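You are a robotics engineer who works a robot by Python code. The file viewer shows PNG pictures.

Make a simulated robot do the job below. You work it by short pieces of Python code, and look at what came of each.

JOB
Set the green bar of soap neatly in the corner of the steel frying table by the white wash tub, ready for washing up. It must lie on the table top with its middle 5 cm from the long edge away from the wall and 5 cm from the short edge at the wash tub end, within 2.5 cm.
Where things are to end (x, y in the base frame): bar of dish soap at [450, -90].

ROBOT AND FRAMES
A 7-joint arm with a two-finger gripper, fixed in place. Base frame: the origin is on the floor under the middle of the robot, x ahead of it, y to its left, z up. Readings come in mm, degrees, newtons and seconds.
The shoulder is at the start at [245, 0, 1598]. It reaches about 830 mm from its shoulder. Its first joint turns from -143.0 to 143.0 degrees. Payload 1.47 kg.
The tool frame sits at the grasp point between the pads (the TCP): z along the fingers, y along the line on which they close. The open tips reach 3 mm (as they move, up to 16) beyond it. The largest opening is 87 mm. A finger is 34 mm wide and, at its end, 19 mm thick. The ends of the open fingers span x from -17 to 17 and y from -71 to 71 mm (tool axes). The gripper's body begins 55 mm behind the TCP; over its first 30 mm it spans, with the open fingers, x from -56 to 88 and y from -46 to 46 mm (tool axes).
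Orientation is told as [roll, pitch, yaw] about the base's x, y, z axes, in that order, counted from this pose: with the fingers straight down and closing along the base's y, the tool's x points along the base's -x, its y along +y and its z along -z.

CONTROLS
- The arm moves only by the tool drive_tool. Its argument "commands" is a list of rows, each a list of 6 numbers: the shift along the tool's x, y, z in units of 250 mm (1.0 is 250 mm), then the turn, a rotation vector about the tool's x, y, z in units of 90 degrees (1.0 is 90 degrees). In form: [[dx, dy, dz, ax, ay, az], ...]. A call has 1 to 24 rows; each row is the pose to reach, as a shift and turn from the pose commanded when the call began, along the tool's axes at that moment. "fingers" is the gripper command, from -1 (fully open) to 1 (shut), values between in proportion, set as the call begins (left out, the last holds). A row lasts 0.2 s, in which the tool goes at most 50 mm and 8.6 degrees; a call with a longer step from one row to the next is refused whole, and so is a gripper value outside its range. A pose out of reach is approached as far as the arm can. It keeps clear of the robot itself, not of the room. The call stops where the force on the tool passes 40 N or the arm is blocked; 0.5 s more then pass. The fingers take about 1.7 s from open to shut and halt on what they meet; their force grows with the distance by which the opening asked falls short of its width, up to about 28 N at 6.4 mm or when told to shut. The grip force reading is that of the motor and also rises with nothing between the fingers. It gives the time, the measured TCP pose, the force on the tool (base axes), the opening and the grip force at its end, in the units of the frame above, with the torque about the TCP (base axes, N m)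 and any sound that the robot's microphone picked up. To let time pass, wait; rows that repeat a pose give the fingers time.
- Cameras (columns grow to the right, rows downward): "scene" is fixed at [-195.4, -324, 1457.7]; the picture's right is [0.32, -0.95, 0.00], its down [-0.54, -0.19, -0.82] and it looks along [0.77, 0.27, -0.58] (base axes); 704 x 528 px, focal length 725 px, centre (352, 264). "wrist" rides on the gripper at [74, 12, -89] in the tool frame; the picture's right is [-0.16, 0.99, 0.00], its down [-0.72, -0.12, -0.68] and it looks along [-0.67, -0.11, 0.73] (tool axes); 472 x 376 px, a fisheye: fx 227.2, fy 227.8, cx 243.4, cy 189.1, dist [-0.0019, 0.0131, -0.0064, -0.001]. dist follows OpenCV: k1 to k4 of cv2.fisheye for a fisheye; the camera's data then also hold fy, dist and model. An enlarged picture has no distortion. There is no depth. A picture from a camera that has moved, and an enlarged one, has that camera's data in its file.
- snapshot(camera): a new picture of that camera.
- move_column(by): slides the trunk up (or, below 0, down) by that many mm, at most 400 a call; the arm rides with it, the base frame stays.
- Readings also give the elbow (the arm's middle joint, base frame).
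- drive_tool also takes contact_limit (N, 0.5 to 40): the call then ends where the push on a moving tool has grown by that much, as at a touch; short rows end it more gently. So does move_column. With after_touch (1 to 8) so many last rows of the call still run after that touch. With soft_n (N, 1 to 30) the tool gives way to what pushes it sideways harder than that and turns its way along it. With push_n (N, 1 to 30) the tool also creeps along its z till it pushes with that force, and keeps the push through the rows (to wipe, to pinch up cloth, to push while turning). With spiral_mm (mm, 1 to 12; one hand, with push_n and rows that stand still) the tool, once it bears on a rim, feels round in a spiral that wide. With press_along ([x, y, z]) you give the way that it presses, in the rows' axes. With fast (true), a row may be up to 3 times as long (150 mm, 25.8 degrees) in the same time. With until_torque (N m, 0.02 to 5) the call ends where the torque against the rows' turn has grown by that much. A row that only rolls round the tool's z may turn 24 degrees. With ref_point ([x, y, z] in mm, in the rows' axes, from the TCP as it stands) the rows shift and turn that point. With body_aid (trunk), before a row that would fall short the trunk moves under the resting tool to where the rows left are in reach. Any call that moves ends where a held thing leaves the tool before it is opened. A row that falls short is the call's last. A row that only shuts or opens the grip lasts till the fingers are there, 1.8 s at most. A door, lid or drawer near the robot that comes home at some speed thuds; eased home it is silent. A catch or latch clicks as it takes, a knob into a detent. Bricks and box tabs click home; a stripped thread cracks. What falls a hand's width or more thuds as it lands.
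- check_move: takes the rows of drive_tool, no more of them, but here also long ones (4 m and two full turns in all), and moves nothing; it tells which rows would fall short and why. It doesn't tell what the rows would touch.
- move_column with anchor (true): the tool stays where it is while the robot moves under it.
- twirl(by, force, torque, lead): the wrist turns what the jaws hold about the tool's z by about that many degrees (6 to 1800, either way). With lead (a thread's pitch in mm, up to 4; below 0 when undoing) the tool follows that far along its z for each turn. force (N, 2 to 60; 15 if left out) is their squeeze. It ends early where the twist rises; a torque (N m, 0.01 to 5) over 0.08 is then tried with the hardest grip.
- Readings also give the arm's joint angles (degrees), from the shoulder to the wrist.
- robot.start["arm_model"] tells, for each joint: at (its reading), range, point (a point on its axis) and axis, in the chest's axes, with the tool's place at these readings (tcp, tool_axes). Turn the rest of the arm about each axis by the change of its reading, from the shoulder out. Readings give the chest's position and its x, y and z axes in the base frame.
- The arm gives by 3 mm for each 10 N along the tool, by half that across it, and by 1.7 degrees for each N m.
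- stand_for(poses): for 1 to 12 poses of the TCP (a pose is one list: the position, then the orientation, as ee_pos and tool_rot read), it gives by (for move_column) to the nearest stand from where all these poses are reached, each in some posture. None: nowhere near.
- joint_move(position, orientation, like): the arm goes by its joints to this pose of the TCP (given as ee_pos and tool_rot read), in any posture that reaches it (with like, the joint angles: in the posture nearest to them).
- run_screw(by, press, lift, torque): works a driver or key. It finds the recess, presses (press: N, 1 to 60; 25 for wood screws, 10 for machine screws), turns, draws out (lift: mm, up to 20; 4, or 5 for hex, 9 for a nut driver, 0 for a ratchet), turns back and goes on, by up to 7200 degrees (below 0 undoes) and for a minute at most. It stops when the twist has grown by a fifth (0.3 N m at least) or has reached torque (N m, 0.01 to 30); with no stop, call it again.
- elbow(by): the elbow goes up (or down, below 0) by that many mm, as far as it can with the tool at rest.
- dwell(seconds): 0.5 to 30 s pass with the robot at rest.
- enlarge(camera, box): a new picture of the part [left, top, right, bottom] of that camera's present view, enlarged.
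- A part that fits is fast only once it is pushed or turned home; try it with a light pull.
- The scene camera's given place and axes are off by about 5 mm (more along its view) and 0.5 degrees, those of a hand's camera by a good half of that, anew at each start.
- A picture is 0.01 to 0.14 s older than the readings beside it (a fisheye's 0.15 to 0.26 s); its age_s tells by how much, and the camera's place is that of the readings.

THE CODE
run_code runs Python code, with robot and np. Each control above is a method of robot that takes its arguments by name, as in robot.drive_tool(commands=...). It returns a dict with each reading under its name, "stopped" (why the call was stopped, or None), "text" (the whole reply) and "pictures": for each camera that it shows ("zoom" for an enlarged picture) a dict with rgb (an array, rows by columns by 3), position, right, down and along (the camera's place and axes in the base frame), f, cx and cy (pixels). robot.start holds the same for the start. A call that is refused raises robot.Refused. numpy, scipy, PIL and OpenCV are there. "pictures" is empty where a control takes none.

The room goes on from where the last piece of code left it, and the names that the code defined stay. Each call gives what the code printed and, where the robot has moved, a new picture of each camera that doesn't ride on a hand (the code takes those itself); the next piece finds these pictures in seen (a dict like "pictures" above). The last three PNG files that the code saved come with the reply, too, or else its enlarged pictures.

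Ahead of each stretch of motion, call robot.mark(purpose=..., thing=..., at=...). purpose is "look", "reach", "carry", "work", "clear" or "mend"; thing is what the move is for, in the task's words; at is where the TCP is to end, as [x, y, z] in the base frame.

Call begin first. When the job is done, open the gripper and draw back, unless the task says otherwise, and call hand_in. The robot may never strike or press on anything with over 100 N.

Request:
begin()

```text
The code runs in /workdir/runs/start0.
clock: 0.0
ee_pos: [400.1, 129.4, 1066.8]
tool_rot: [-0.1, 0.1, -0.1]
wrist_force: [0.0, -0.6, 0.3]
torque: [0.0, -0.02, -0.02]
finger_gap: 86.7
gripper_force: 0.0
joint angles: [-47.5, -3.5, -22.3, 36.3, -51.4, -39.3, 6.7]
elbow: [243.3, 109.7, 1251.1]
trunk travel left (down, up): [-888.0, 352.0]
chest position: [0.2, 0.7, 1512.6]
chest axes: [[1.0, 0.0, 0.0], [0.0, 1.0, 0.0], [0.0, 0.0, 1.0]]
at 0 s; pictures: scene
```

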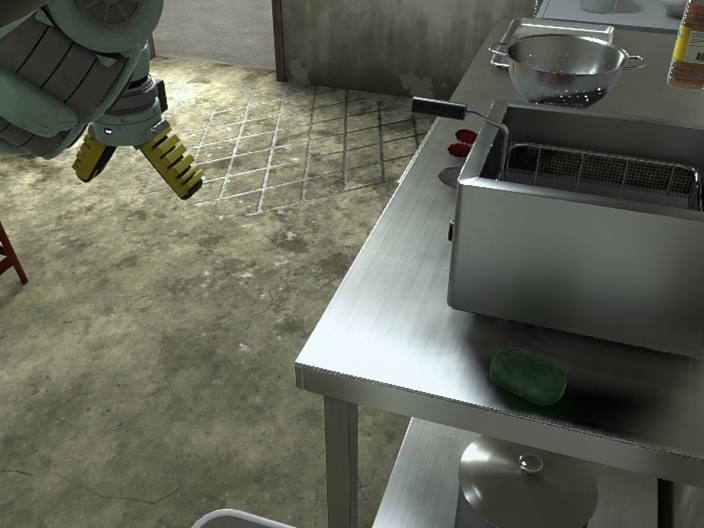

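```python
from PIL import Image
print({k:v for k,v in robot.start.items() if k not in('pictures','text')})
s=robot.snapshot(camera='scene'); S=s['pictures']['scene']
print({k:v for k,v in S.items() if k!='rgb'})
w=robot.snapshot(camera='wrist'); W=w['pictures']['wrist']
print({k:v for k,v in W.items() if k!='rgb'})
Image.fromarray(W['rgb']).resize((944,752),Image.LANCZOS).save('w0.png')
z=robot.enlarge(camera='scene',box=[460,325,600,430]); Z1=z['pictures']['zoom']
print({k:v for k,v in Z1.items() if k!='rgb'},Z1['rgb'].shape)
Image.fromarray(Z1['rgb']).save('z1.png')
z=robot.enlarge(camera='scene',box=[260,310,400,415]); Z2=z['pictures']['zoom']
Image.fromarray(Z2['rgb']).save('z2.png')
```

```text
{'stopped': None, 'clock': 0.0, 'ee_pos': [400.1, 129.4, 1066.8], 'tool_rot': [-0.1, 0.1, -0.1], 'wrist_force': [0.0, -0.6, 0.3], 'torque': [0.0, -0.02, -0.02], 'finger_gap': 86.7, 'gripper_force': 0.0, 'joint angles': [-47.5, -3.5, -22.3, 36.3, -51.4, -39.3, 6.7], 'elbow': [243.3, 109.7, 1251.1], 'trunk travel left (down, up)': [-888.0, 352.0], 'chest position': [0.2, 0.7, 1512.6], 'chest axes': [[1.0, 0.0, 0.0], [0.0, 1.0, 0.0], [0.0, 0.0, 1.0]], 'arm_model': {'at': [-47.47, -3.53, -22.3, 36.3, -51.43, -39.34, 6.67], 'range': [[-141.0, 141.0], [-24.0, 37.0], [-36.0, 36.0], [-17.0, 37.0], [-164.0, 164.0], [-39.0, 39.0], [-172.0, 172.0]], 'point': [[245.0, 0.0, 85.0], [239.1, -6.4, -93.5], [214.8, -6.6, -182.4], [241.9, 109.9, -262.4], [283.1, 114.7, -240.4], [400.6, 128.5, -263.3], [400.6, 128.5, -323.3]], 'axis': [[0.0, 0.0, -1.0], [2.2107, -2.028, 0.0], [-1.329, -1.4487, 0.3674], [1.7499, -2.3056, -2.7608], [0.8767, 0.1027, 0.4699], [0.3491, -2.9796, -0.0002], [0.0001, 0.0001, -1.0]], 'slides': [False, False, False, False, False, False, False], 'tcp': [400.6, 128.5, -445.7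], 'tool_axes': [[-1.0, -0.0002, -0.0001], [-0.0002, 1.0, 0.0001], [0.0001, 0.0001, -1.0]]}}
{'position': array([-195.4, -324. , 1457.7]), 'right': array([ 0.3246, -0.9459,  0.    ]), 'down': array([-0.5448, -0.1869, -0.8175]), 'along': array([ 0.7732,  0.2653, -0.576 ]), 'f': 725.3, 'cx': 352.0, 'cy': 264.0, 'age_s': 0.096}
{'position': array([ 325.8,  140.3, 1156.7]), 'right': array([0.1588, 0.9873, 0.0023]), 'down': array([ 0.7236, -0.1181,  0.68  ]), 'along': array([ 0.6717, -0.1064, -0.7332]), 'f': 227.2, 'cx': 243.4, 'cy': 189.1, 'fy': 227.8, 'dist': array([-0.0019,  0.0131, -0.0064, -0.001 ]), 'model': 'fisheye', 'age_s': 0.201}
{'position': array([-195.4, -324. , 1457.7]), 'right': array([ 0.3246, -0.9459,  0.    ]), 'down': array([-0.5448, -0.1869, -0.8175]), 'along': array([ 0.7732,  0.2653, -0.576 ]), 'f': 3647.4, 'cx': -543.1, 'cy': -306.7, 'age_s': 0.096} (528, 704, 3)
at 0 s; pictures: w0.png, z1.png, z2.png
```

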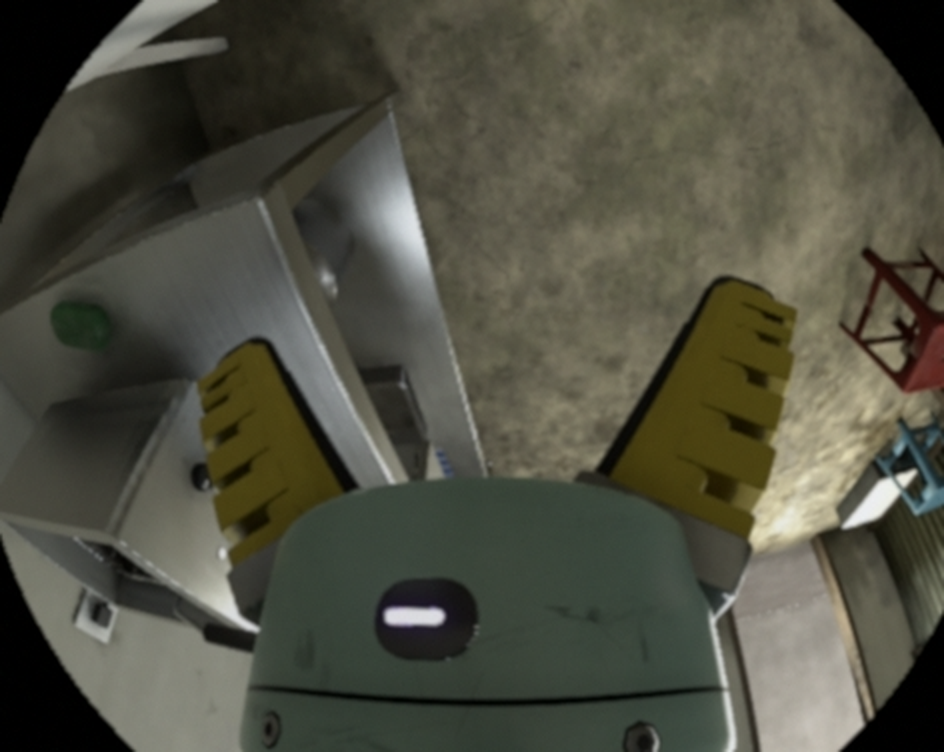

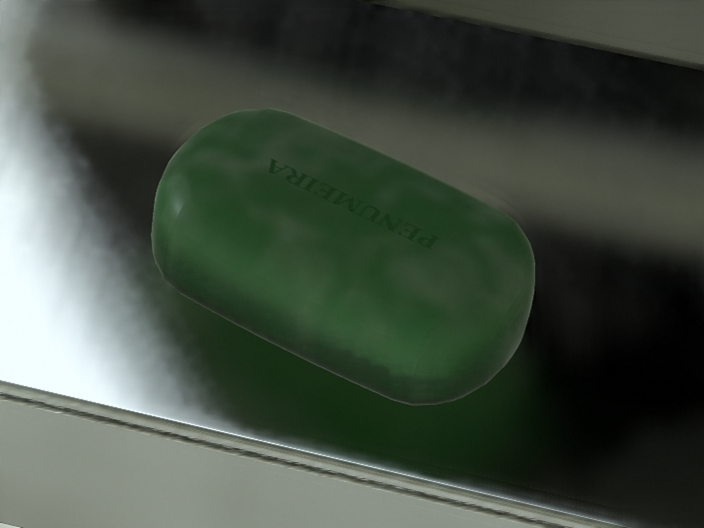

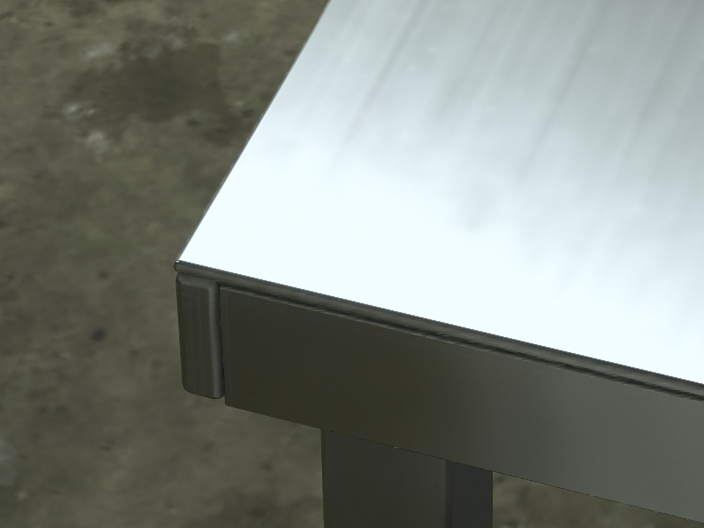

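```python
import cv2
def ray(P,u,v):
    if P.get('model')=='fisheye':
        K=np.array([[P['f'],0,P['cx']],[0,P['fy'],P['cy']],[0,0,1.]])
        xd=(u-P['cx'])/P['f']; yd=(v-P['cy'])/P['fy']; td=np.hypot(xd,yd); t=td
        k=P['dist']
        for i in range(30):
            t=td/(1+k[0]*t**2+k[1]*t**4+k[2]*t**6+k[3]*t**8)
        d=np.array([np.sin(t)*xd/td,np.sin(t)*yd/td,np.cos(t)])
    else:
        d=np.array([(u-P['cx'])/P['f'],(v-P['cy'])/P['f'],1])
    r=d[0]*P['right']+d[1]*P['down']+d[2]*P['along']
    return np.array(P['position']),r/np.linalg.norm(r)
def onz(P,u,v,z):
    o,r=ray(P,u,v); return o+r*(z-o[2])/r[2]
def tri(rs):
    A=np.zeros((3,3));b=np.zeros(3)
    for o,r in rs:
        M=np.eye(3)-np.outer(r,r);A+=M;b+=M@o
    p=np.linalg.solve(A,b)
    return p,[np.linalg.norm(np.cross(p-o,r)) for o,r in rs]
def proj(P,p):
    d=np.array(p)-P['position']; x,y,z=d@P['right'],d@P['down'],d@P['along']
    if P.get('model')=='fisheye':
        r=np.hypot(x,y); t=np.arctan2(r,z);k=P['dist']
        td=t*(1+k[0]*t**2+k[1]*t**4+k[2]*t**6+k[3]*t**8)
        return np.stack([P['cx']+P['f']*td*x/r,P['cy']+P['fy']*td*y/r],-1)
    return np.stack([P['cx']+P['f']*x/z,P['cy']+P['f']*y/z],-1)
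np.set_printoptions(precision=1,suppress=True)
print('corner',tri([ray(Z2,177,262),ray(W,261/2,197/2)]))
print('soap',tri([ray(Z1,343,256),ray(W,81/2,325/2)]))
z=robot.enlarge(camera='wrist',box=[5,130,85,194]); Z3=z['pictures']['zoom']
Image.fromarray(Z3['rgb']).save('z3.png')
z=robot.enlarge(camera='wrist',box=[90,66,170,130]); Z4=z['pictures']['zoom']
Image.fromarray(Z4['rgb']).save('z4.png')
Image.fromarray(S['rgb']).resize((1408,1056),Image.LANCZOS).save('s0.png')
```

```text
corner (array([400.3, -44.4, 848.1]), [np.float64(2.387648339523051), np.float64(2.3876483395229977)])
soap (array([ 451.2, -317.8,  863.7]), [np.float64(2.1677476089524466), np.float64(2.1677476089523617)])
at 0 s; pictures: z3.png, z4.png, s0.png
```

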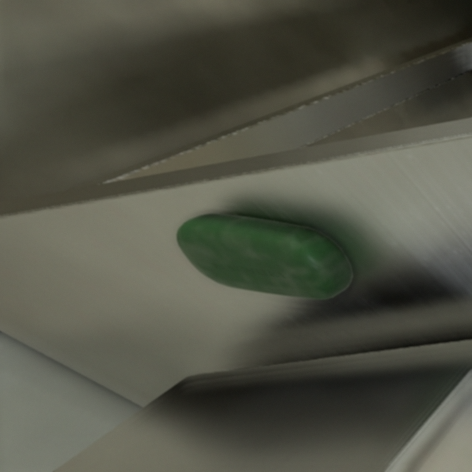

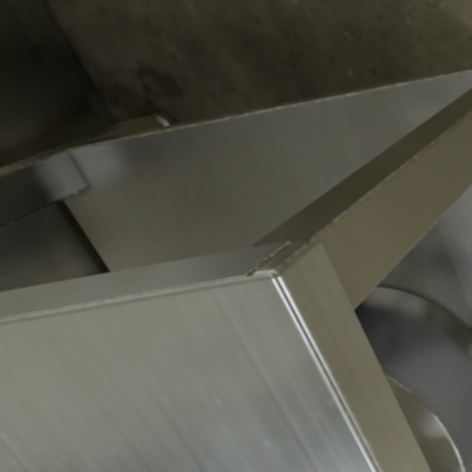

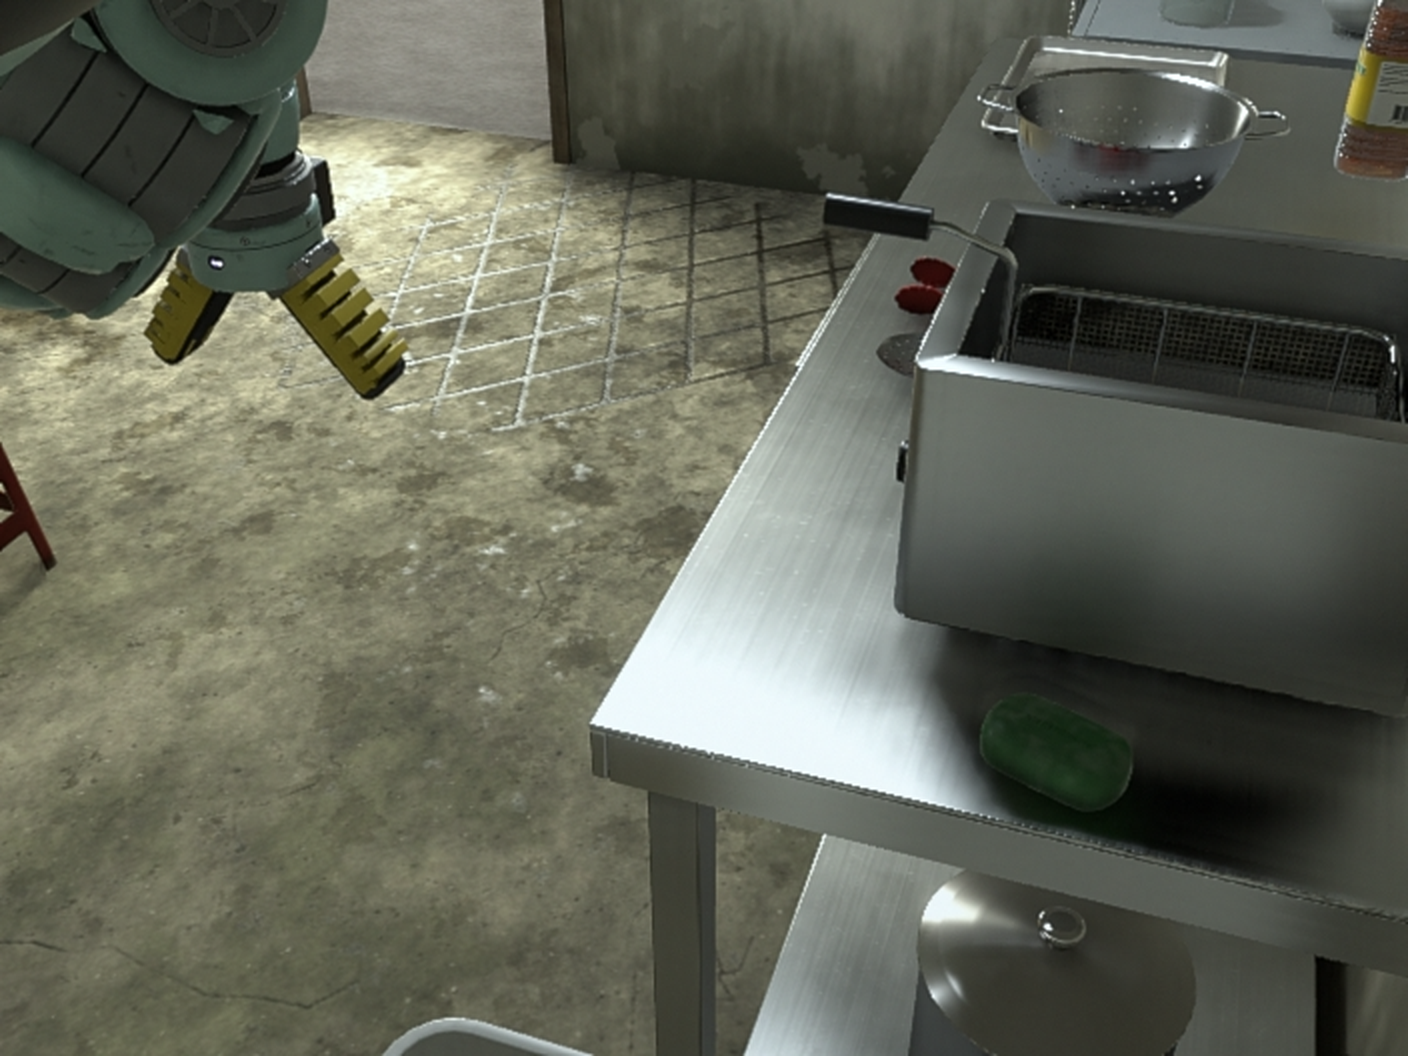

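```python
print('corner',tri([ray(Z2,177,262),ray(Z4,274,273)]))
print('soap',tri([ray(Z1,343,256),ray(Z3,265,256)]))
for nm,(u,v) in dict(corner=(590,725),edge1=(1408,921),edge2=(905,195),fry1=(897,612),fry2=(1408,718)).items():
    print(nm,onz(S,u/2,v/2,850),onz(S,u/2,v/2,865))
print('fry bottom corner',tri([ray(S,897/2,612/2),ray(W,195/2,380/2)]))
print('fry top corner',tri([ray(S,918/2,362/2),ray(W,112/2,535/2)]))
print('fry top corner',tri([ray(S,826/2,208/2),ray(W,255/2,640/2)]))
pts=[(152,235),(157,190),(180,148),(215,120),(250,109),(285,112),(390,157),(495,206),(525,235),(535,270),(530,320),(510,362),(470,394),(425,405),(390,400),(285,349),(180,293),(160,270)]
for p in pts: print(p,onz(Z1,*p,855),onz(Z1,*p,865),onz(Z1,*p,875))
print(onz(Z1,268,165,878),onz(Z1,437,243,878))
```

```text
corner (array([400.2, -45.1, 849.1]), [np.float64(1.6231070909484417), np.float64(1.6231070909484913)])
soap (array([ 448.5, -317.9,  866.5]), [np.float64(1.944557889036761), np.float64(1.944557889036691)])
corner [400.5 -46.  850. ] [385.8 -52.9 865. ]
edge1 [ 401.4 -510.2  850. ] [ 386.6 -505.6  865. ]
edge2 [1280.7  -46.8  850. ] [1244.2  -53.6  865. ]
fry1 [ 569.7 -198.6  850. ] [ 550.9 -201.7  865. ]
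fry2 [ 569.1 -518.2  850. ] [ 550.3 -513.4  865. ]
fry bottom corner (array([ 551.5, -201. ,  862.4]), [np.float64(1.6499295437366759), np.float64(1.6499295437366965)])
fry top corner (array([ 547.3, -200.2, 1049.8]), [np.float64(2.0703322224877283), np.float64(2.070332222487458)])
fry top corner (array([ 663.4, -112.6, 1084.7]), [np.float64(3.6782733984706035), np.float64(3.678273398470485)])
(152, 235) [ 456.3 -274.5  855. ] [ 445.5 -275.3  865. ] [ 434.7 -276.1  875. ]
(157, 190) [ 472.2 -272.9  855. ] [ 461.1 -273.7  865. ] [ 450.  -274.6  875. ]
(180, 148) [ 488.8 -275.6  855. ] [ 477.5 -276.4  865. ] [ 466.1 -277.2  875. ]
(215, 120) [ 501.8 -282.   855. ] [ 490.2 -282.7  865. ] [ 478.7 -283.4  875. ]
(250, 109) [ 508.6 -289.5  855. ] [ 497.  -290.1  865. ] [ 485.3 -290.6  875. ]
(285, 112) [ 510.3 -297.8  855. ] [ 498.6 -298.3  865. ] [ 486.9 -298.7  875. ]
(390, 157) [ 502.2 -324.4  855. ] [ 490.6 -324.4  865. ] [ 479.  -324.4  875. ]
(495, 206) [ 492.9 -350.3  855. ] [ 481.4 -349.9  865. ] [ 470.  -349.5  875. ]
(525, 235) [ 485.  -358.1  855. ] [ 473.7 -357.5  865. ] [ 462.4 -357.   875. ]
(535, 270) [ 473.7 -361.5  855. ] [ 462.6 -360.8  865. ] [ 451.5 -360.2  875. ]
(530, 320) [ 456.6 -361.9  855. ] [ 445.8 -361.3  865. ] [ 435.  -360.7  875. ]
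(510, 362) [ 441.5 -358.9  855. ] [ 430.9 -358.4  865. ] [ 420.3 -357.8  875. ]
(470, 394) [ 428.4 -351.4  855. ] [ 418. -351.  865.] [ 407.7 -350.5  875. ]
(425, 405) [ 421.7 -342.2  855. ] [ 411.4 -341.9  865. ] [ 401.2 -341.6  875. ]
(390, 400) [ 420.7 -334.6  855. ] [ 410.4 -334.4  865. ] [ 400.2 -334.2  875. ]
(285, 349) [ 429.  -309.9  855. ] [ 418.6 -310.1  865. ] [ 408.3 -310.3  875. ]
(180, 293) [ 439.2 -284.1  855. ] [ 428.6 -284.8  865. ] [ 418.1 -285.4  875. ]
(160, 270) [ 445.2 -278.4  855. ] [ 434.6 -279.1  865. ] [ 424.  -279.9  875. ]
[ 463.6 -297.8  878. ] [ 449.9 -338.1  878. ]
at 0 s; pictures: none, as the robot has not moved
```

```python
from scipy.spatial.transform import Rotation as Rot, Slerp
R0=np.diag([-1.,1,-1])
def Rof(rpy): return Rot.from_euler('xyz',rpy,degrees=True).as_matrix()@R0
def rows_for(p0,R_0,poses):
    out=[]
    for p,R in poses:
        d=R_0.T@(np.array(p)-np.array(p0))/250
        rv=Rot.from_matrix(R_0.T@R).as_rotvec(degrees=True)/90
        out.append([float(x) for x in list(d)+list(rv)])
    return out
poses=[[452,-314,960,0,0,70.5],[452,-314,864,0,0,70.5],[450,-90,900,0,0,90],[450,-90,864,0,0,90],[450,-90,1000,0,0,90]]
r=robot.stand_for(poses=poses); print(r['text'] if isinstance(r,dict) else r)
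p0=np.array(robot.start['ee_pos']);Rs=Rof(robot.start['tool_rot'])
r=robot.check_move(commands=rows_for(p0,Rs,[(p[:3],Rof(p[3:])) for p in [[420,-100,1040,0,0,40]]+poses])); print(r['text'])
z=robot.enlarge(camera='scene',box=[0,0,280,210]); Z5=z['pictures']['zoom']
Image.fromarray(Z5['rgb']).save('z5.png')
```

```text
by: -100.0
would fall short: row 1, 3, 4 (row 1: joint 3, 4 at its end (1 is at the shoulder); short by 186.0 mm and 32.0 degrees; another posture of the arm reaches the last pose; with body_aid the robot looks for a place from which the rows are in reach)
at 0 s; pictures: scene, z5.png
```

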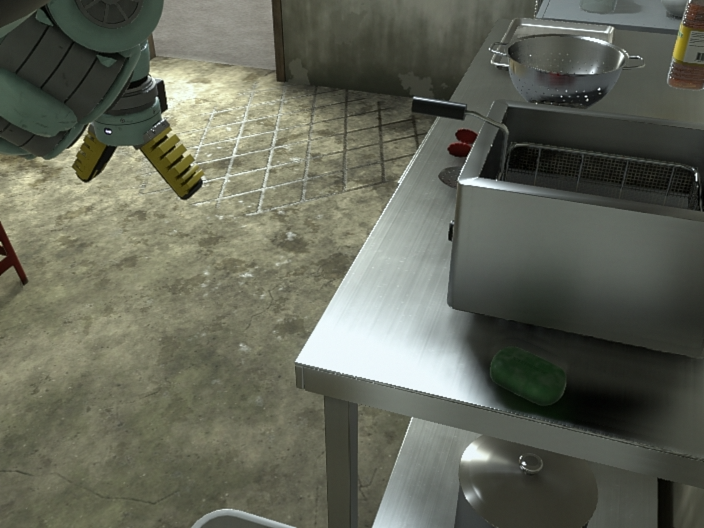

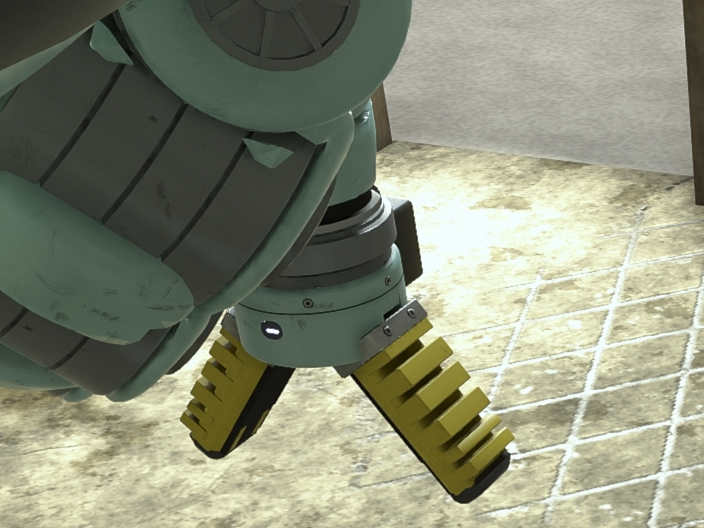

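```python
AM=robot.start['arm_model']
def fk(q,chest=(0.2,0.7,1512.6)):
    R=np.eye(3);t=np.zeros(3);pts=[]
    for i in range(7):
        p=np.array(AM['point'][i]);a=np.array(AM['axis'][i])
        pts.append(R@p+t+chest)
        Ri=Rot.from_rotvec(a*(q[i]-AM['at'][i]),degrees=True).as_matrix()
        t=R@(p-Ri@p)+t;R=R@Ri
    return R@np.array(AM['tcp'])+t+chest,R@np.array(AM['tool_axes']).T,np.array(pts)
print(fk(AM['at']))
from scipy.optimize import least_squares
lo,hi=np.array(AM['range']).T
def ik(p,R,q0,chest=(0.2,0.7,1512.6)):
    q0=np.clip(q0,lo+1e-3,hi-1e-3)
    sc=np.linalg.norm(AM['axis'],axis=1)
    def f(q):
        a,b,_=fk(q,chest)
        return np.r_[a-p,3*Rot.from_matrix(b@R.T).as_rotvec(degrees=True),0.05*(q-q0)*sc]
    s=least_squares(f,q0,bounds=(lo,hi));return s.x,np.linalg.norm(s.fun[:6])
from scipy.interpolate import PchipInterpolator, CubicSpline
def path(way,n,ease=True):
    way=np.array(way,float)
    d=np.r_[0,np.cumsum(np.linalg.norm(np.diff(way[:,:3],axis=0),axis=1))];d/=d[-1]
    f=PchipInterpolator(d,way)
    t=np.arange(1,n+1)/n
    if ease: t=0.5*t+0.5*(3*t**2-2*t**3)
    return f(t)
def chk(P,p0,R_0):
    return robot.check_move(commands=rows_for(p0,R_0,[(p[:3],Rof(p[3:])) for p in P]))['text']
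st=list(p0)+[0,0,0]
for way in ([st,[440,-314,970,0,0,70.5]],[st,[430,-60,1000,0,0,35],[445,-290,975,0,0,70.5]],[st,[440,-30,1010,0,0,35],[448,-290,970,0,0,70.5]]):
    P=path(way,14);print(chk(P,p0,Rs))
    q=np.array(AM['at'])
    for p in P:
        q,e=ik(p[:3],Rof(p[3:]),q);print(p,q,round(e,1),fk(q)[2][3])
```

```text
(array([ 400.8,  129.2, 1066.9]), array([[-1., -0.,  0.],
       [-0.,  1.,  0.],
       [-0.,  0., -1.]]), array([[ 245.2,    0.7, 1597.6],
       [ 239.3,   -5.7, 1419.1],
       [ 215. ,   -5.9, 1330.2],
       [ 242.1,  110.6, 1250.2],
       [ 283.3,  115.4, 1272.2],
       [ 400.8,  129.2, 1249.3],
       [ 400.8,  129.2, 1189.3]]))
every row is in reach
[ 401.8  110.3 1062.6    0.     0.     3. ] [-44.5  -4.3 -23.2  37.  -52.4 -39.   -2. ] 0.1 [ 242.2  107.7 1248.8]
[ 404.1   85.4 1057.2    0.     0.     7. ] [-37.6  -3.1 -33.7  37.  -69.9 -34.6 -23.2] 0.9 [ 256.6  129.3 1279.5]
[ 406.7   55.7 1050.7    0.     0.    11.7] [-27.7  -3.4 -36.   37.  -72.1 -33.3 -38.9] 2.8 [ 275.8  126.8 1283.8]
[ 409.8   22.1 1043.4    0.     0.    17.1] [-16.1  -4.2 -36.   37.  -70.1 -32.8 -55.6] 2.1 [ 295.4  116.5 1280.2]
[ 413.   -14.4 1035.4    0.     0.    22.9] [ -2.5  -5.1 -33.8  36.5 -64.6 -33.1 -71.4] 0.0 [ 313.2   98.8 1270.3]
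[ 416.5  -52.9 1027.     0.     0.    29. ] [ 14.1  -5.4 -31.1  34.7 -59.3 -33.  -85.6] 0.0 [ 333.5   73.1 1262.2]
[ 420.1  -92.3 1018.4    0.     0.    35.2] [ 30.7  -4.9 -28.   32.1 -54.1 -32.6 -97.3] 0.0 [ 349.9   39.9 1256.8]
[ 423.6 -131.7 1009.8    0.     0.    41.5] [  45.8   -3.6  -24.7   28.5  -48.4  -31.7 -105.4] 0.1 [ 358.9    0.3 1255. ]
[ 427.1 -170.2 1001.4    0.     0.    47.6] [  58.5   -1.   -20.5   23.6  -40.9  -30.  -108.9] 0.1 [ 359.4  -46.6 1259.5]
[ 430.3 -206.7  993.4    0.     0.    53.4] [  59.9    4.8   -7.6   15.6  -15.   -25.6 -106.2] 4.2 [ 353.4 -106.4 1282.1]
[ 433.4 -240.3  986.1    0.     0.    58.8] [  62.1    5.2   -5.9   15.4  -11.1  -24.3 -115.3] 24.6 [ 346.5 -115.8 1284.6]
[ 436.  -270.   979.6    0.     0.    63.5] [  65.     5.3   -5.9   15.4  -10.6  -23.3 -123.1] 43.7 [ 340.8 -121.8 1285.8]
[ 438.3 -294.9  974.2    0.     0.    67.5] [  67.2    5.5   -5.9   15.4  -10.2  -22.5 -129.3] 60.4 [ 336.5 -126.1 1286.8]
[ 440.  -314.   970.     0.     0.    70.5] [  68.7    5.6   -5.9   15.4   -9.9  -21.9 -134. ] 73.6 [ 333.5 -129.  1287.7]
every row is in reach
[ 403.5  112.4 1058.8    0.     0.     3.4] [-43.4  -4.5 -22.   36.6 -49.3 -38.9  -0.4] 0.0 [ 244.   104.1 1245.4]
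[ 407.9   90.1 1048.7    0.     0.     7.7] [-36.6  -5.6 -21.4  36.6 -45.9 -38.4  -9.9] 0.0 [ 248.5   96.1 1239.9]
[ 412.8   63.3 1037.2    0.     0.    12.9] [-27.   -6.7 -20.4  36.3 -41.9 -37.6 -21.6] 0.0 [ 255.6   87.5 1234.7]
[ 418.    32.7 1025.3    0.     0.    18.6] [-14.8  -7.4 -19.   35.6 -37.5 -36.8 -35.3] 0.0 [ 266.5   78.1 1230.1]
[ 423.1   -1.  1014.1    0.     0.    24.7] [ -0.7  -7.7 -17.1  34.5 -32.9 -35.8 -50. ] 0.0 [ 281.2   66.1 1226.5]
[ 427.6  -36.8 1004.6    0.     0.    31. ] [ 13.6  -7.2 -14.8  32.8 -28.4 -35.  -64.4] 0.0 [ 297.9   48.9 1224.3]
[431.3 -73.9 997.6   0.    0.   37.3] [ 26.6  -6.1 -12.4  30.8 -24.  -34.1 -77.5] 0.0 [ 314.1   25.3 1224.5]
[ 434.7 -111.4  991.5    0.     0.    43.5] [ 37.7  -4.1  -9.9  27.9 -19.6 -32.7 -88.5] 0.0 [ 328.6   -5.2 1228.9]
[ 437.7 -148.3  986.     0.     0.    49.4] [ 46.5  -1.1  -7.7  23.6 -15.3 -30.3 -97.1] 0.1 [ 342.   -43.2 1241.6]
[ 440.3 -183.8  981.5    0.     0.    54.9] [  53.5    4.1   -5.8   15.7  -11.6  -24.8 -103. ] 4.8 [ 357.7  -93.  1275.4]
[ 442.2 -216.7  978.2    0.     0.    59.9] [  58.     4.6   -5.8   15.4  -11.1  -23.9 -112.4] 21.3 [ 352.  -104.7 1279.5]
[ 443.6 -246.1  976.2    0.     0.    64.3] [  61.4    4.9   -5.8   15.4  -10.8  -23.3 -120.3] 36.5 [ 346.7 -113.1 1282.3]
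[ 444.5 -270.9  975.2    0.     0.    67.8] [  64.     5.2   -5.9   15.4  -10.5  -22.8 -126.5] 49.6 [ 342.6 -119.5 1285. ]
[ 445.  -290.   975.     0.     0.    70.5] [  65.8    5.5   -5.9   15.4  -10.2  -22.5 -131. ] 59.8 [ 339.6 -124.  1287.1]
every row is in reach
[ 405.9  112.6 1059.4    0.     0.     4.2] [-42.7  -4.4 -21.8  36.4 -49.  -39.   -1.3] 0.0 [ 246.4  104.6 1245.7]
[ 413.4   90.6 1050.     0.     0.     9.7] [-35.1  -5.3 -21.   36.3 -45.5 -38.5 -11.9] 0.0 [ 253.9   97.  1240.4]
[ 421.8   64.1 1039.3    0.     0.    15.9] [-25.   -6.1 -19.8  35.8 -41.3 -37.8 -24.6] 0.0 [ 264.4   88.1 1235.4]
[ 430.    33.7 1028.2    0.     0.    22.7] [-12.9  -6.5 -18.2  34.9 -36.7 -37.  -38.6] 0.0 [ 277.6   77.3 1231.2]
[ 436.7    0.3 1017.7    0.     0.    29.5] [  0.2  -6.6 -16.2  33.6 -32.1 -36.1 -53. ] 0.0 [ 292.5   63.2 1228. ]
[ 440.3  -35.5 1008.8    0.     0.    35.9] [ 13.3  -6.2 -14.   32.1 -27.6 -35.2 -67. ] 0.0 [ 306.7   45.  1226.1]
[ 442.4  -72.6 1000.7    0.     0.    42.2] [ 25.6  -5.2 -11.7  30.1 -23.1 -34.2 -79.7] 0.0 [ 320.5   21.2 1226.5]
[ 444.1 -110.2  993.     0.     0.    48.1] [ 36.4  -3.3  -9.3  27.2 -18.5 -32.6 -90.5] 0.0 [ 333.7   -9.2 1231.6]
[ 445.5 -147.3  986.2    0.     0.    53.6] [ 45.3  -0.2  -7.1  22.5 -14.2 -29.8 -98.9] 0.1 [ 347.2  -47.8 1246.1]
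[ 446.6 -182.9  980.5    0.     0.    58.5] [  52.4    4.2   -5.8   15.5  -11.4  -24.6 -105.4] 7.7 [ 359.8  -91.6 1276.2]
[ 447.3 -216.1  976.2    0.     0.    62.6] [  57.2    4.5   -5.8   15.4  -11.1  -23.7 -114.4] 24.1 [ 353.2 -103.  1279.1]
[ 447.8 -245.7  973.     0.     0.    66. ] [  60.9    4.8   -5.8   15.4  -10.7  -23.  -121.5] 39.5 [ 347.5 -111.5 1281.5]
[ 448.  -270.7  971.1    0.     0.    68.6] [  63.6    5.1   -5.9   15.4  -10.4  -22.5 -126.9] 52.9 [ 343.  -117.8 1283.7]
[ 448.  -290.   970.     0.     0.    70.5] [  65.5    5.3   -5.9   15.4  -10.2  -22.2 -130.7] 63.5 [ 339.7 -122.4 1285.5]
at 0 s; pictures: scene
```

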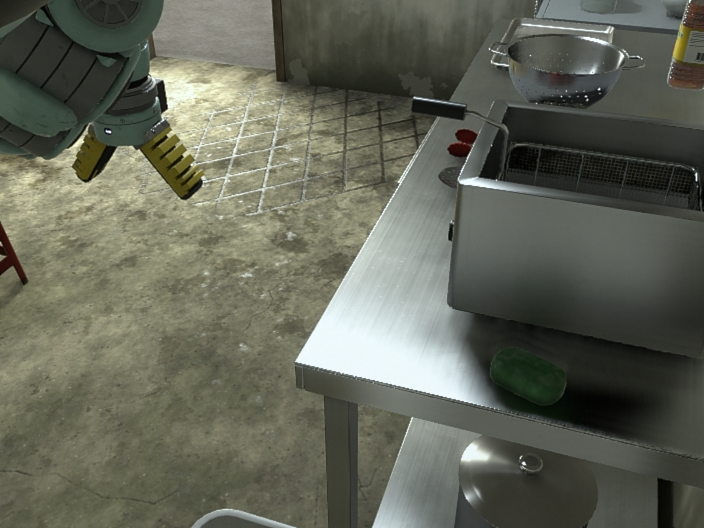

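```python
def onx(P,u,v,x):
    o,r=ray(P,u,v); return o+r*(x-o[0])/r[0]
for p in [(352,375),(400,435),(452,497),(466,503),(480,478),(370,335)]: print(p,onx(Z5,*p,383)-p0)
for p in [(210,457),(195,442),(181,417)]: print(p,onx(Z5,*p,383)-p0)
way=[st,[428,-60,1015,0,0,38],[450,-314,1010,0,0,70.5]]
P=path(way,14)
ext=[[452,-314,z,0,0,70.5] for z in range(990,880,-15)]
print(chk(list(P)+ext,p0,Rs)); print([e[2] for e in ext])
print(P)
```

```text
(352, 375) [-17.1 -21.2  53.1]
(400, 435) [-17.1 -39.6  28.3]
(452, 497) [-17.1 -60.3   2.3]
(466, 503) [-17.1 -66.8   0.5]
(480, 478) [-17.1 -75.5  14.2]
(370, 335) [-17.1 -33.5  73. ]
(210, 457) [-17.1  61.7  -0.2]
(195, 442) [-17.1  67.9   6.3]
(181, 417) [-17.1  72.2  17.9]
would fall short: row 20, 21, 22 (row 20: the arm can't take that pose from this posture; short by 14.0 mm and 0.0 degrees; the last pose is in reach with the trunk moved by -100.0 mm; with body_aid the robot looks for a place from which the rows are in reach)
[990, 975, 960, 945, 930, 915, 900, 885]
[[ 403.3  111.1 1059.6    0.     0.     4.2]
 [ 407.3   87.1 1050.5    0.     0.     9.7]
 [ 412.    58.3 1040.1    0.     0.    15.9]
 [ 416.9   25.6 1029.8    0.     0.    22.6]
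 [ 421.9  -10.3 1021.1    0.     0.    29.5]
 [ 426.7  -48.3 1015.7    0.     0.    36.1]
 [ 431.   -87.7 1014.     0.     0.    42.3]
 [ 435.1 -127.3 1012.7    0.     0.    48.2]
 [ 438.9 -166.1 1011.7    0.     0.    53.7]
 [ 442.2 -203.3 1011.     0.     0.    58.5]
 [ 445.  -237.8 1010.5    0.     0.    62.7]
 [ 447.2 -268.4 1010.2    0.     0.    66. ]
 [ 448.9 -294.2 1010.     0.     0.    68.7]
 [ 450.  -314.  1010.     0.     0.    70.5]]
at 0 s; pictures: scene
```

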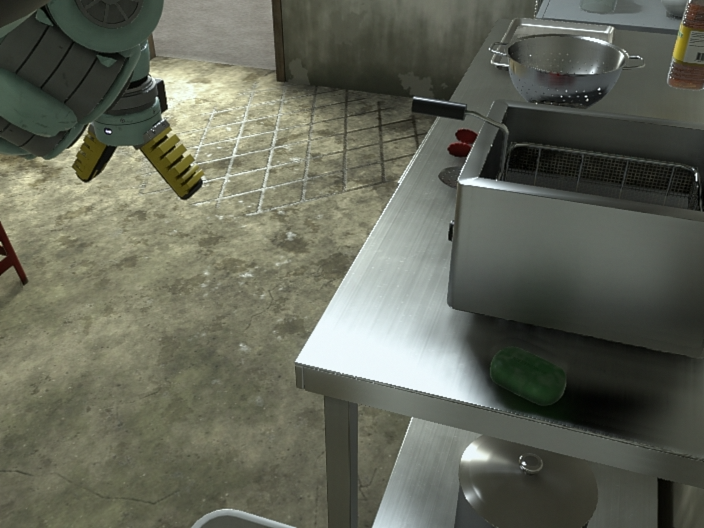

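```python
cmd_p=p0.copy();cmd_R=Rs.copy()
def go(P,**kw):
    global cmd_p,cmd_R
    poses=[(np.array(p[:3],float),Rof(p[3:])) for p in P]
    r=robot.drive_tool(commands=rows_for(cmd_p,cmd_R,poses),**kw)
    if r['stopped']: cmd_p=np.array(r['ee_pos']);cmd_R=Rof(r['tool_rot'])
    else: cmd_p,cmd_R=poses[-1]
    print(r['text']);return r
robot.mark(purpose='reach',thing='green bar of soap',at=[450,-314,1010])
r=go(P,fingers=-0.65)
W1=robot.snapshot(camera='wrist')['pictures']['wrist']
Image.fromarray(W1['rgb']).resize((944,752),Image.LANCZOS).save('w1.png')
u,v=proj(W1,[450,-315,864]);print(u,v)
Z6=robot.enlarge(camera='wrist',box=[int(u-60),int(max(0,v-60)),int(u+60),int(max(0,v-60))+120])['pictures']['zoom']
Image.fromarray(Z6['rgb']).save('z6.png')
```

```text
clock: 3.3
ee_pos: [450.7, -316.8, 1010.3]
tool_rot: [0.0, -0.2, 70.8]
wrist_force: [-0.6, -0.4, -0.2]
torque: [0.01, -0.02, 0.01]
finger_gap: 72.7
gripper_force: 2.6
joint angles: [64.9, 9.9, -6.0, 16.6, -10.4, -32.2, -130.8]
elbow: [369.6, -175.8, 1237.2]
joints allow a turn about the tool's z of: [300.0, -40.0]
trunk travel left (down, up): [-888.0, 352.0]
chest position: [0.2, 0.7, 1513.1]
chest axes: [[1.0, 0.0, 0.0], [0.0, 1.0, 0.0], [0.0, 0.0, 1.0]]
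244.77803479600908 89.83367327673413
at 3 s; pictures: scene, w1.png, z6.png
```

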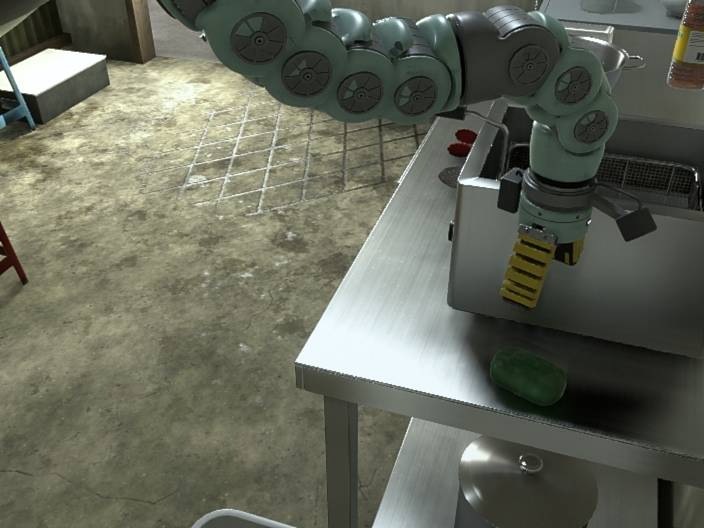

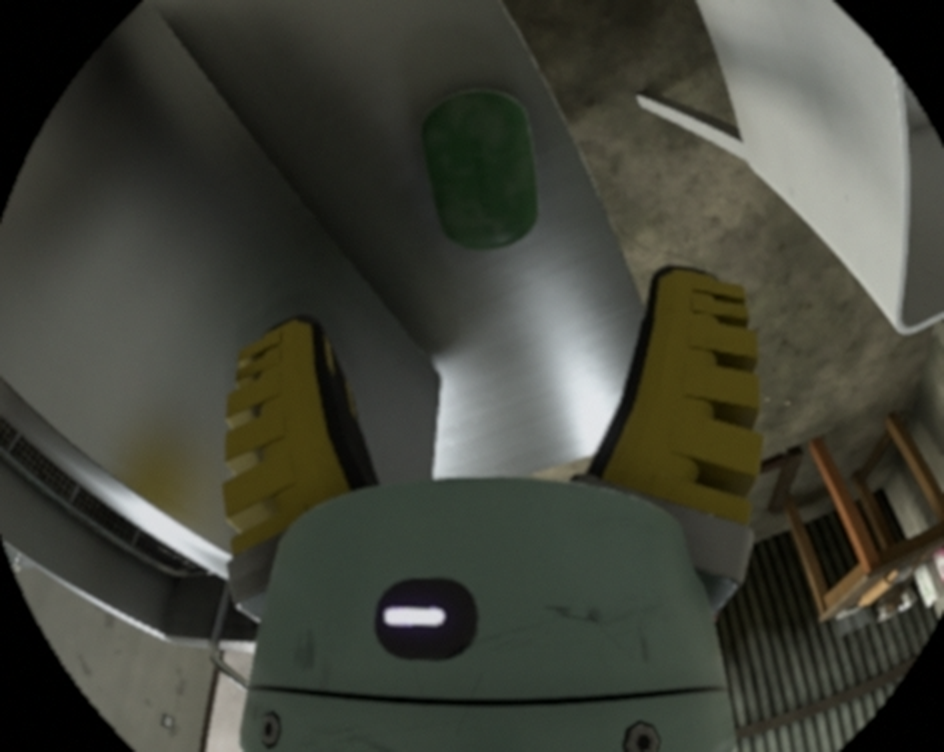

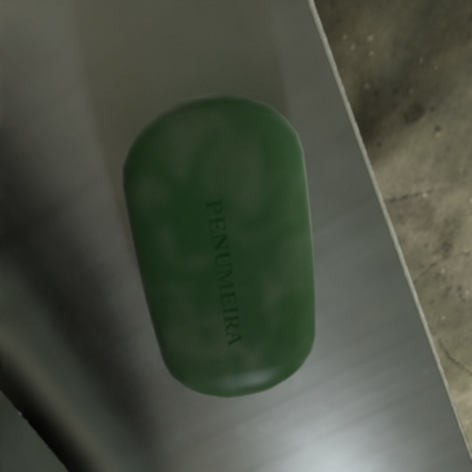

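```python
def outline(Z,z):
    im=cv2.GaussianBlur(Z['rgb'],(3,3),0).astype(float)
    m=((im[...,1]>1.17*im[...,0])&(im[...,1]>1.2*im[...,2])&(im[...,1]>18)).astype(np.uint8)
    m=cv2.morphologyEx(m,cv2.MORPH_OPEN,np.ones((5,5),np.uint8))
    c=max(cv2.findContours(m,cv2.RETR_EXTERNAL,cv2.CHAIN_APPROX_NONE)[0],key=cv2.contourArea)
    c=cv2.convexHull(c)
    o=Z['rgb'].copy();cv2.drawContours(o,[c],-1,(255,0,0),1)
    pts=np.array([onz(Z,u,v,z)[:2] for u,v in c[:,0]],np.float32)
    return cv2.minAreaRect(pts),o
rc,o=outline(Z6,864);print(rc);Image.fromarray(o).save('o.png')
print('P',tri([ray(Z1,437,243),ray(Z6,213,201)]))
print('A',tri([ray(Z1,269,166),ray(Z6,233,347)]))
for p in [(311,0),(390,226),(470,447)]: print(onz(Z6,*p,850))
print('fry',tri([ray(S,897/2,612/2),ray(W,195/2,380/2),ray(W1,438/2,372/2)]))
print('centre',tri([ray(Z1,343,256),ray(Z3,265,256),ray(Z6,*proj(Z6,[*rc[0],864]))]))
```

```text
((452.0445251464844, -319.35760498046875), (89.8073501586914, 55.79048156738281), 70.46783447265625)
P (array([ 444.4, -339.7,  882.3]), [np.float64(1.7188866163413432), np.float64(1.718886616341442)])
A (array([ 460. , -299.4,  879.9]), [np.float64(1.4047115179620664), np.float64(1.4047115179621334)])
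[ 400.4 -365.1  850. ]
[ 400.3 -300.9  850. ]
[ 399.3 -205.5  850. ]
fry (array([ 552.5, -203.7,  858.8]), [np.float64(4.645913509208474), np.float64(0.16380506116407026), np.float64(4.569767068395216)])
centre (array([ 450.3, -319. ,  865.3]), [np.float64(1.6766889311796997), np.float64(2.882685749804221), np.float64(1.7238885353054294)])
at 3 s; pictures: o.png
```

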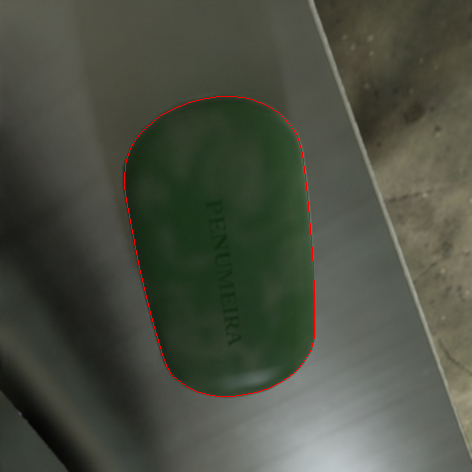

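```python
robot.mark(purpose='reach',thing='green bar of soap',at=[452,-318,867])
r=robot.move_column(by=-100);print(r['text'])
W2=robot.snapshot(camera='wrist')['pictures']['wrist']
Image.fromarray(W2['rgb']).resize((944,752),Image.LANCZOS).save('w2.png')
u,v=proj(W2,[452,-319,864]);print(u,v)
Z7=robot.enlarge(camera='wrist',box=[int(u-90),int(max(0,v-100)),int(u+90),int(max(0,v-100))+180])['pictures']['zoom']
rc,o=outline(Z7,864);print(rc);Image.fromarray(o).save('o.png')
```

```text
clock: 5.7
ee_pos: [452.6, -316.2, 910.2]
tool_rot: [-0.1, -0.1, 70.7]
wrist_force: [0.6, 0.4, 0.3]
torque: [-0.02, 0.0, -0.01]
finger_gap: 72.7
gripper_force: 2.3
joint angles: [66.6, 9.8, -7.4, 16.7, -12.8, -32.2, -131.5]
elbow: [371.6, -174.0, 1141.4]
trunk travel left (down, up): [-788.0, 452.0]
chest position: [-0.1, 0.2, 1413.6]
chest axes: [[1.0, 0.0, 0.0], [0.0, 1.0, 0.0], [0.0, 0.0, 1.0]]
241.9323467923282 131.00471663529072
((462.0043029785156, -366.29644775390625), (65.56986999511719, 58.40592956542969), 61.72615051269531)
at 6 s; pictures: scene, w2.png, o.png
```

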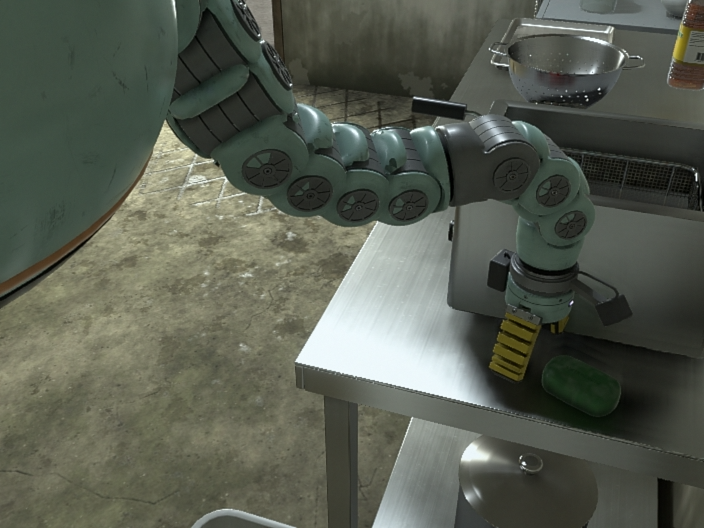

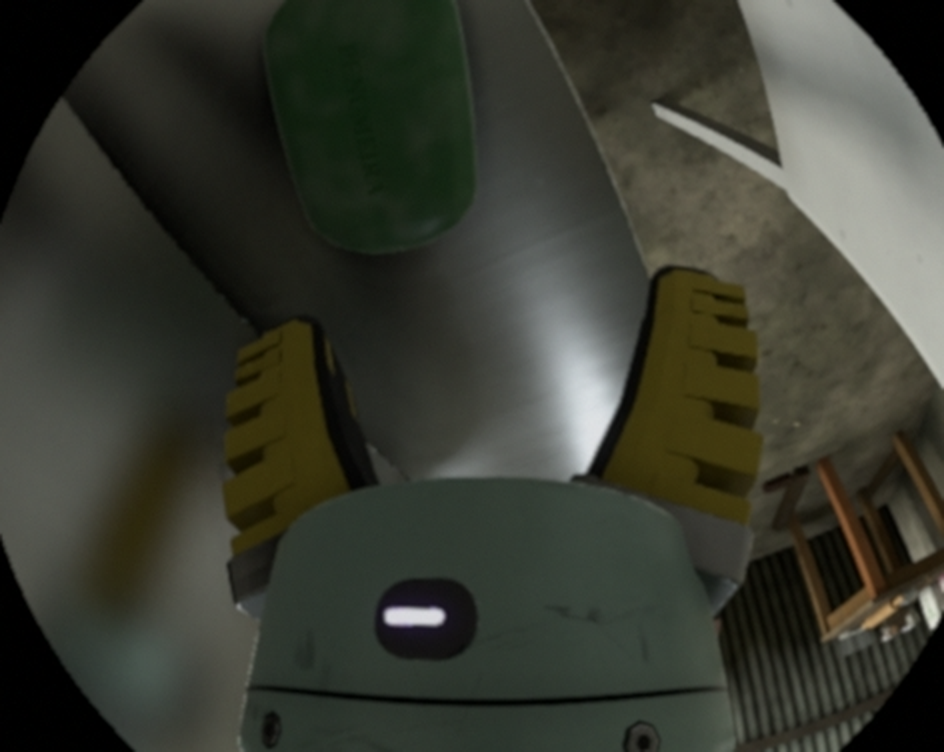

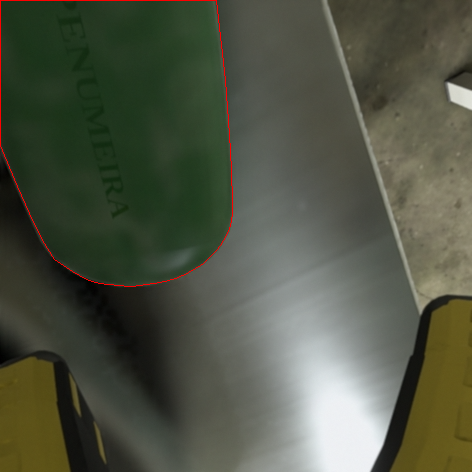

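```python
Z8=robot.enlarge(camera='scene',box=[510,335,650,440])['pictures']['zoom']
Image.fromarray(Z8['rgb']).save('z8.png')
Z9=robot.enlarge(camera='wrist',box=[105,0,265,140])['pictures']['zoom']
rc,o=outline(Z9,864);print(rc);Image.fromarray(o).save('o.png')
s=robot.enlarge(camera='scene',box=[510,335,650,440]);Z10=s['pictures']['zoom'];print(s['text'])
print(outline(Z1,864)[0],outline(Z8,864)[0],outline(Z10,864)[0],sep='\n')
print(onz(Z7,120,218,879),onz(Z7,68,3,879))
print(onz(Z6,233,347,879),onz(Z6,213,201,879))
```

```text
((456.44189453125, -378.0244445800781), (90.57830047607422, 58.05624008178711), 67.32164001464844)
5.03 times; it has an f, cx and cy of its own
((445.24481201171875, -319.415771484375), (116.2555160522461, 88.29283905029297), 9.306875228881836)
((444.29541015625, -378.88262939453125), (100.07410430908203, 109.42786407470703), 77.160400390625)
((444.0453796386719, -378.8674621582031), (100.37748718261719, 109.52900695800781), 77.02558898925781)
[ 463.7 -359.3  879. ] [ 447.3 -395.4  879. ]
[ 459.7 -300.5  879. ] [ 444.4 -340.7  879. ]
at 6 s; pictures: z8.png, o.png
```

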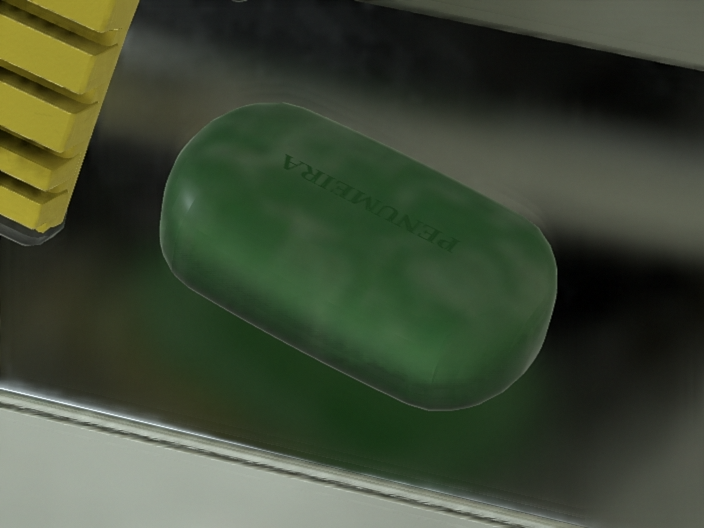

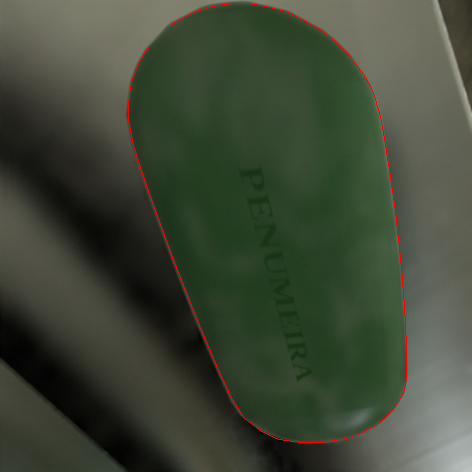

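```python
cmd_p=np.array(r['ee_pos']);cmd_R=Rof(r['tool_rot'])
way=[list(cmd_p)+[0,0,70.7],[455,-360,906,0,0,68],[456,-377,890,0,0,67.3],[456,-378,867,0,0,67.3]]
P=path(way,8);print(P)
print(chk(list(P)+[[456,-378,z,0,0,67.3] for z in (860,850,840)],cmd_p,cmd_R))
print(robot.stand_for(poses=[[456,-378,867,0,0,67.3],[450,-90,900,0,0,90],[450,-90,866,0,0,90]])['text'])
# fingertip geometry
print('tip',tri([ray(Z8,50,245),ray(W2,672/2,267/2)]))
```

```text
[[ 453.1 -324.8  910.1    0.     0.    70.1]
 [ 453.7 -336.3  909.4    0.     0.    69.3]
 [ 454.4 -348.8  908.     0.     0.    68.6]
 [ 455.1 -361.   905.7    0.     0.    68. ]
 [ 455.8 -373.4  897.     0.     0.    67.4]
 [ 456.  -377.3  886.     0.     0.    67.3]
 [ 456.  -377.9  875.4    0.     0.    67.3]
 [ 456.  -378.   867.     0.     0.    67.3]]
would fall short: row 6, 7, 8, 9, 10, 11 (row 6: the arm can't take that pose from this posture; short by 11.0 mm and 0.0 degrees; the last pose is in reach with the trunk moved by -100.0 mm; with body_aid the robot looks for a place from which the rows are in reach)
by: -100.0
tip (array([ 400.3, -312.3,  898.8]), [np.float64(0.5965746828145102), np.float64(0.5965746828145047)])
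at 6 s; pictures: scene
```

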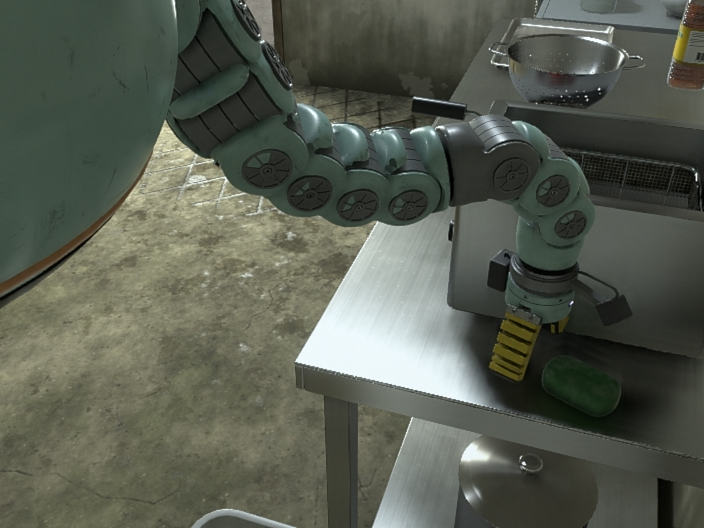

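```python
way=[list(cmd_p)+[0,0,70.7],[456,-378,913,0,0,67.3]]
P=path(way,5)
t=chk(P,cmd_p,cmd_R);print(t)
if t.startswith('every'):
    robot.mark(purpose='reach',thing='green bar of soap',at=[456,-378,868])
    r=go(P)
    W3=robot.snapshot(camera='wrist')['pictures']['wrist']
    Image.fromarray(W3['rgb']).resize((944,752),Image.LANCZOS).save('w3.png')
    u,v=proj(W3,[456,-378,864]);print(u,v)
    Z11=robot.enlarge(camera='wrist',box=[int(u-90),int(max(0,v-100)),int(u+90),int(max(0,v-100))+180])['pictures']['zoom']
    rc,o=outline(Z11,865);print(rc);Image.fromarray(o).save('o.png')
```

```text
every row is in reach
clock: 7.2
ee_pos: [456.2, -378.4, 911.4]
tool_rot: [0.1, -0.1, 67.0]
wrist_force: [-0.5, 1.4, 0.2]
torque: [-0.04, 0.02, -0.01]
finger_gap: 72.7
gripper_force: 2.4
joint angles: [70.3, 18.6, -5.7, 4.4, -6.5, -24.8, -126.0]
elbow: [380.6, -252.9, 1191.7]
joints allow a turn about the tool's z of: [300.0, -50.0]
trunk travel left (down, up): [-788.0, 452.0]
chest position: [-0.2, 0.3, 1413.6]
chest axes: [[1.0, 0.0, -0.0001], [0.0, 1.0, 0.0002], [0.0001, -0.0002, 1.0]]
242.46419726148616 134.26318781466296
((455.3972473144531, -376.8670654296875), (93.29359436035156, 55.661842346191406), 67.13712310791016)
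at 7 s; pictures: scene, w3.png, o.png
```

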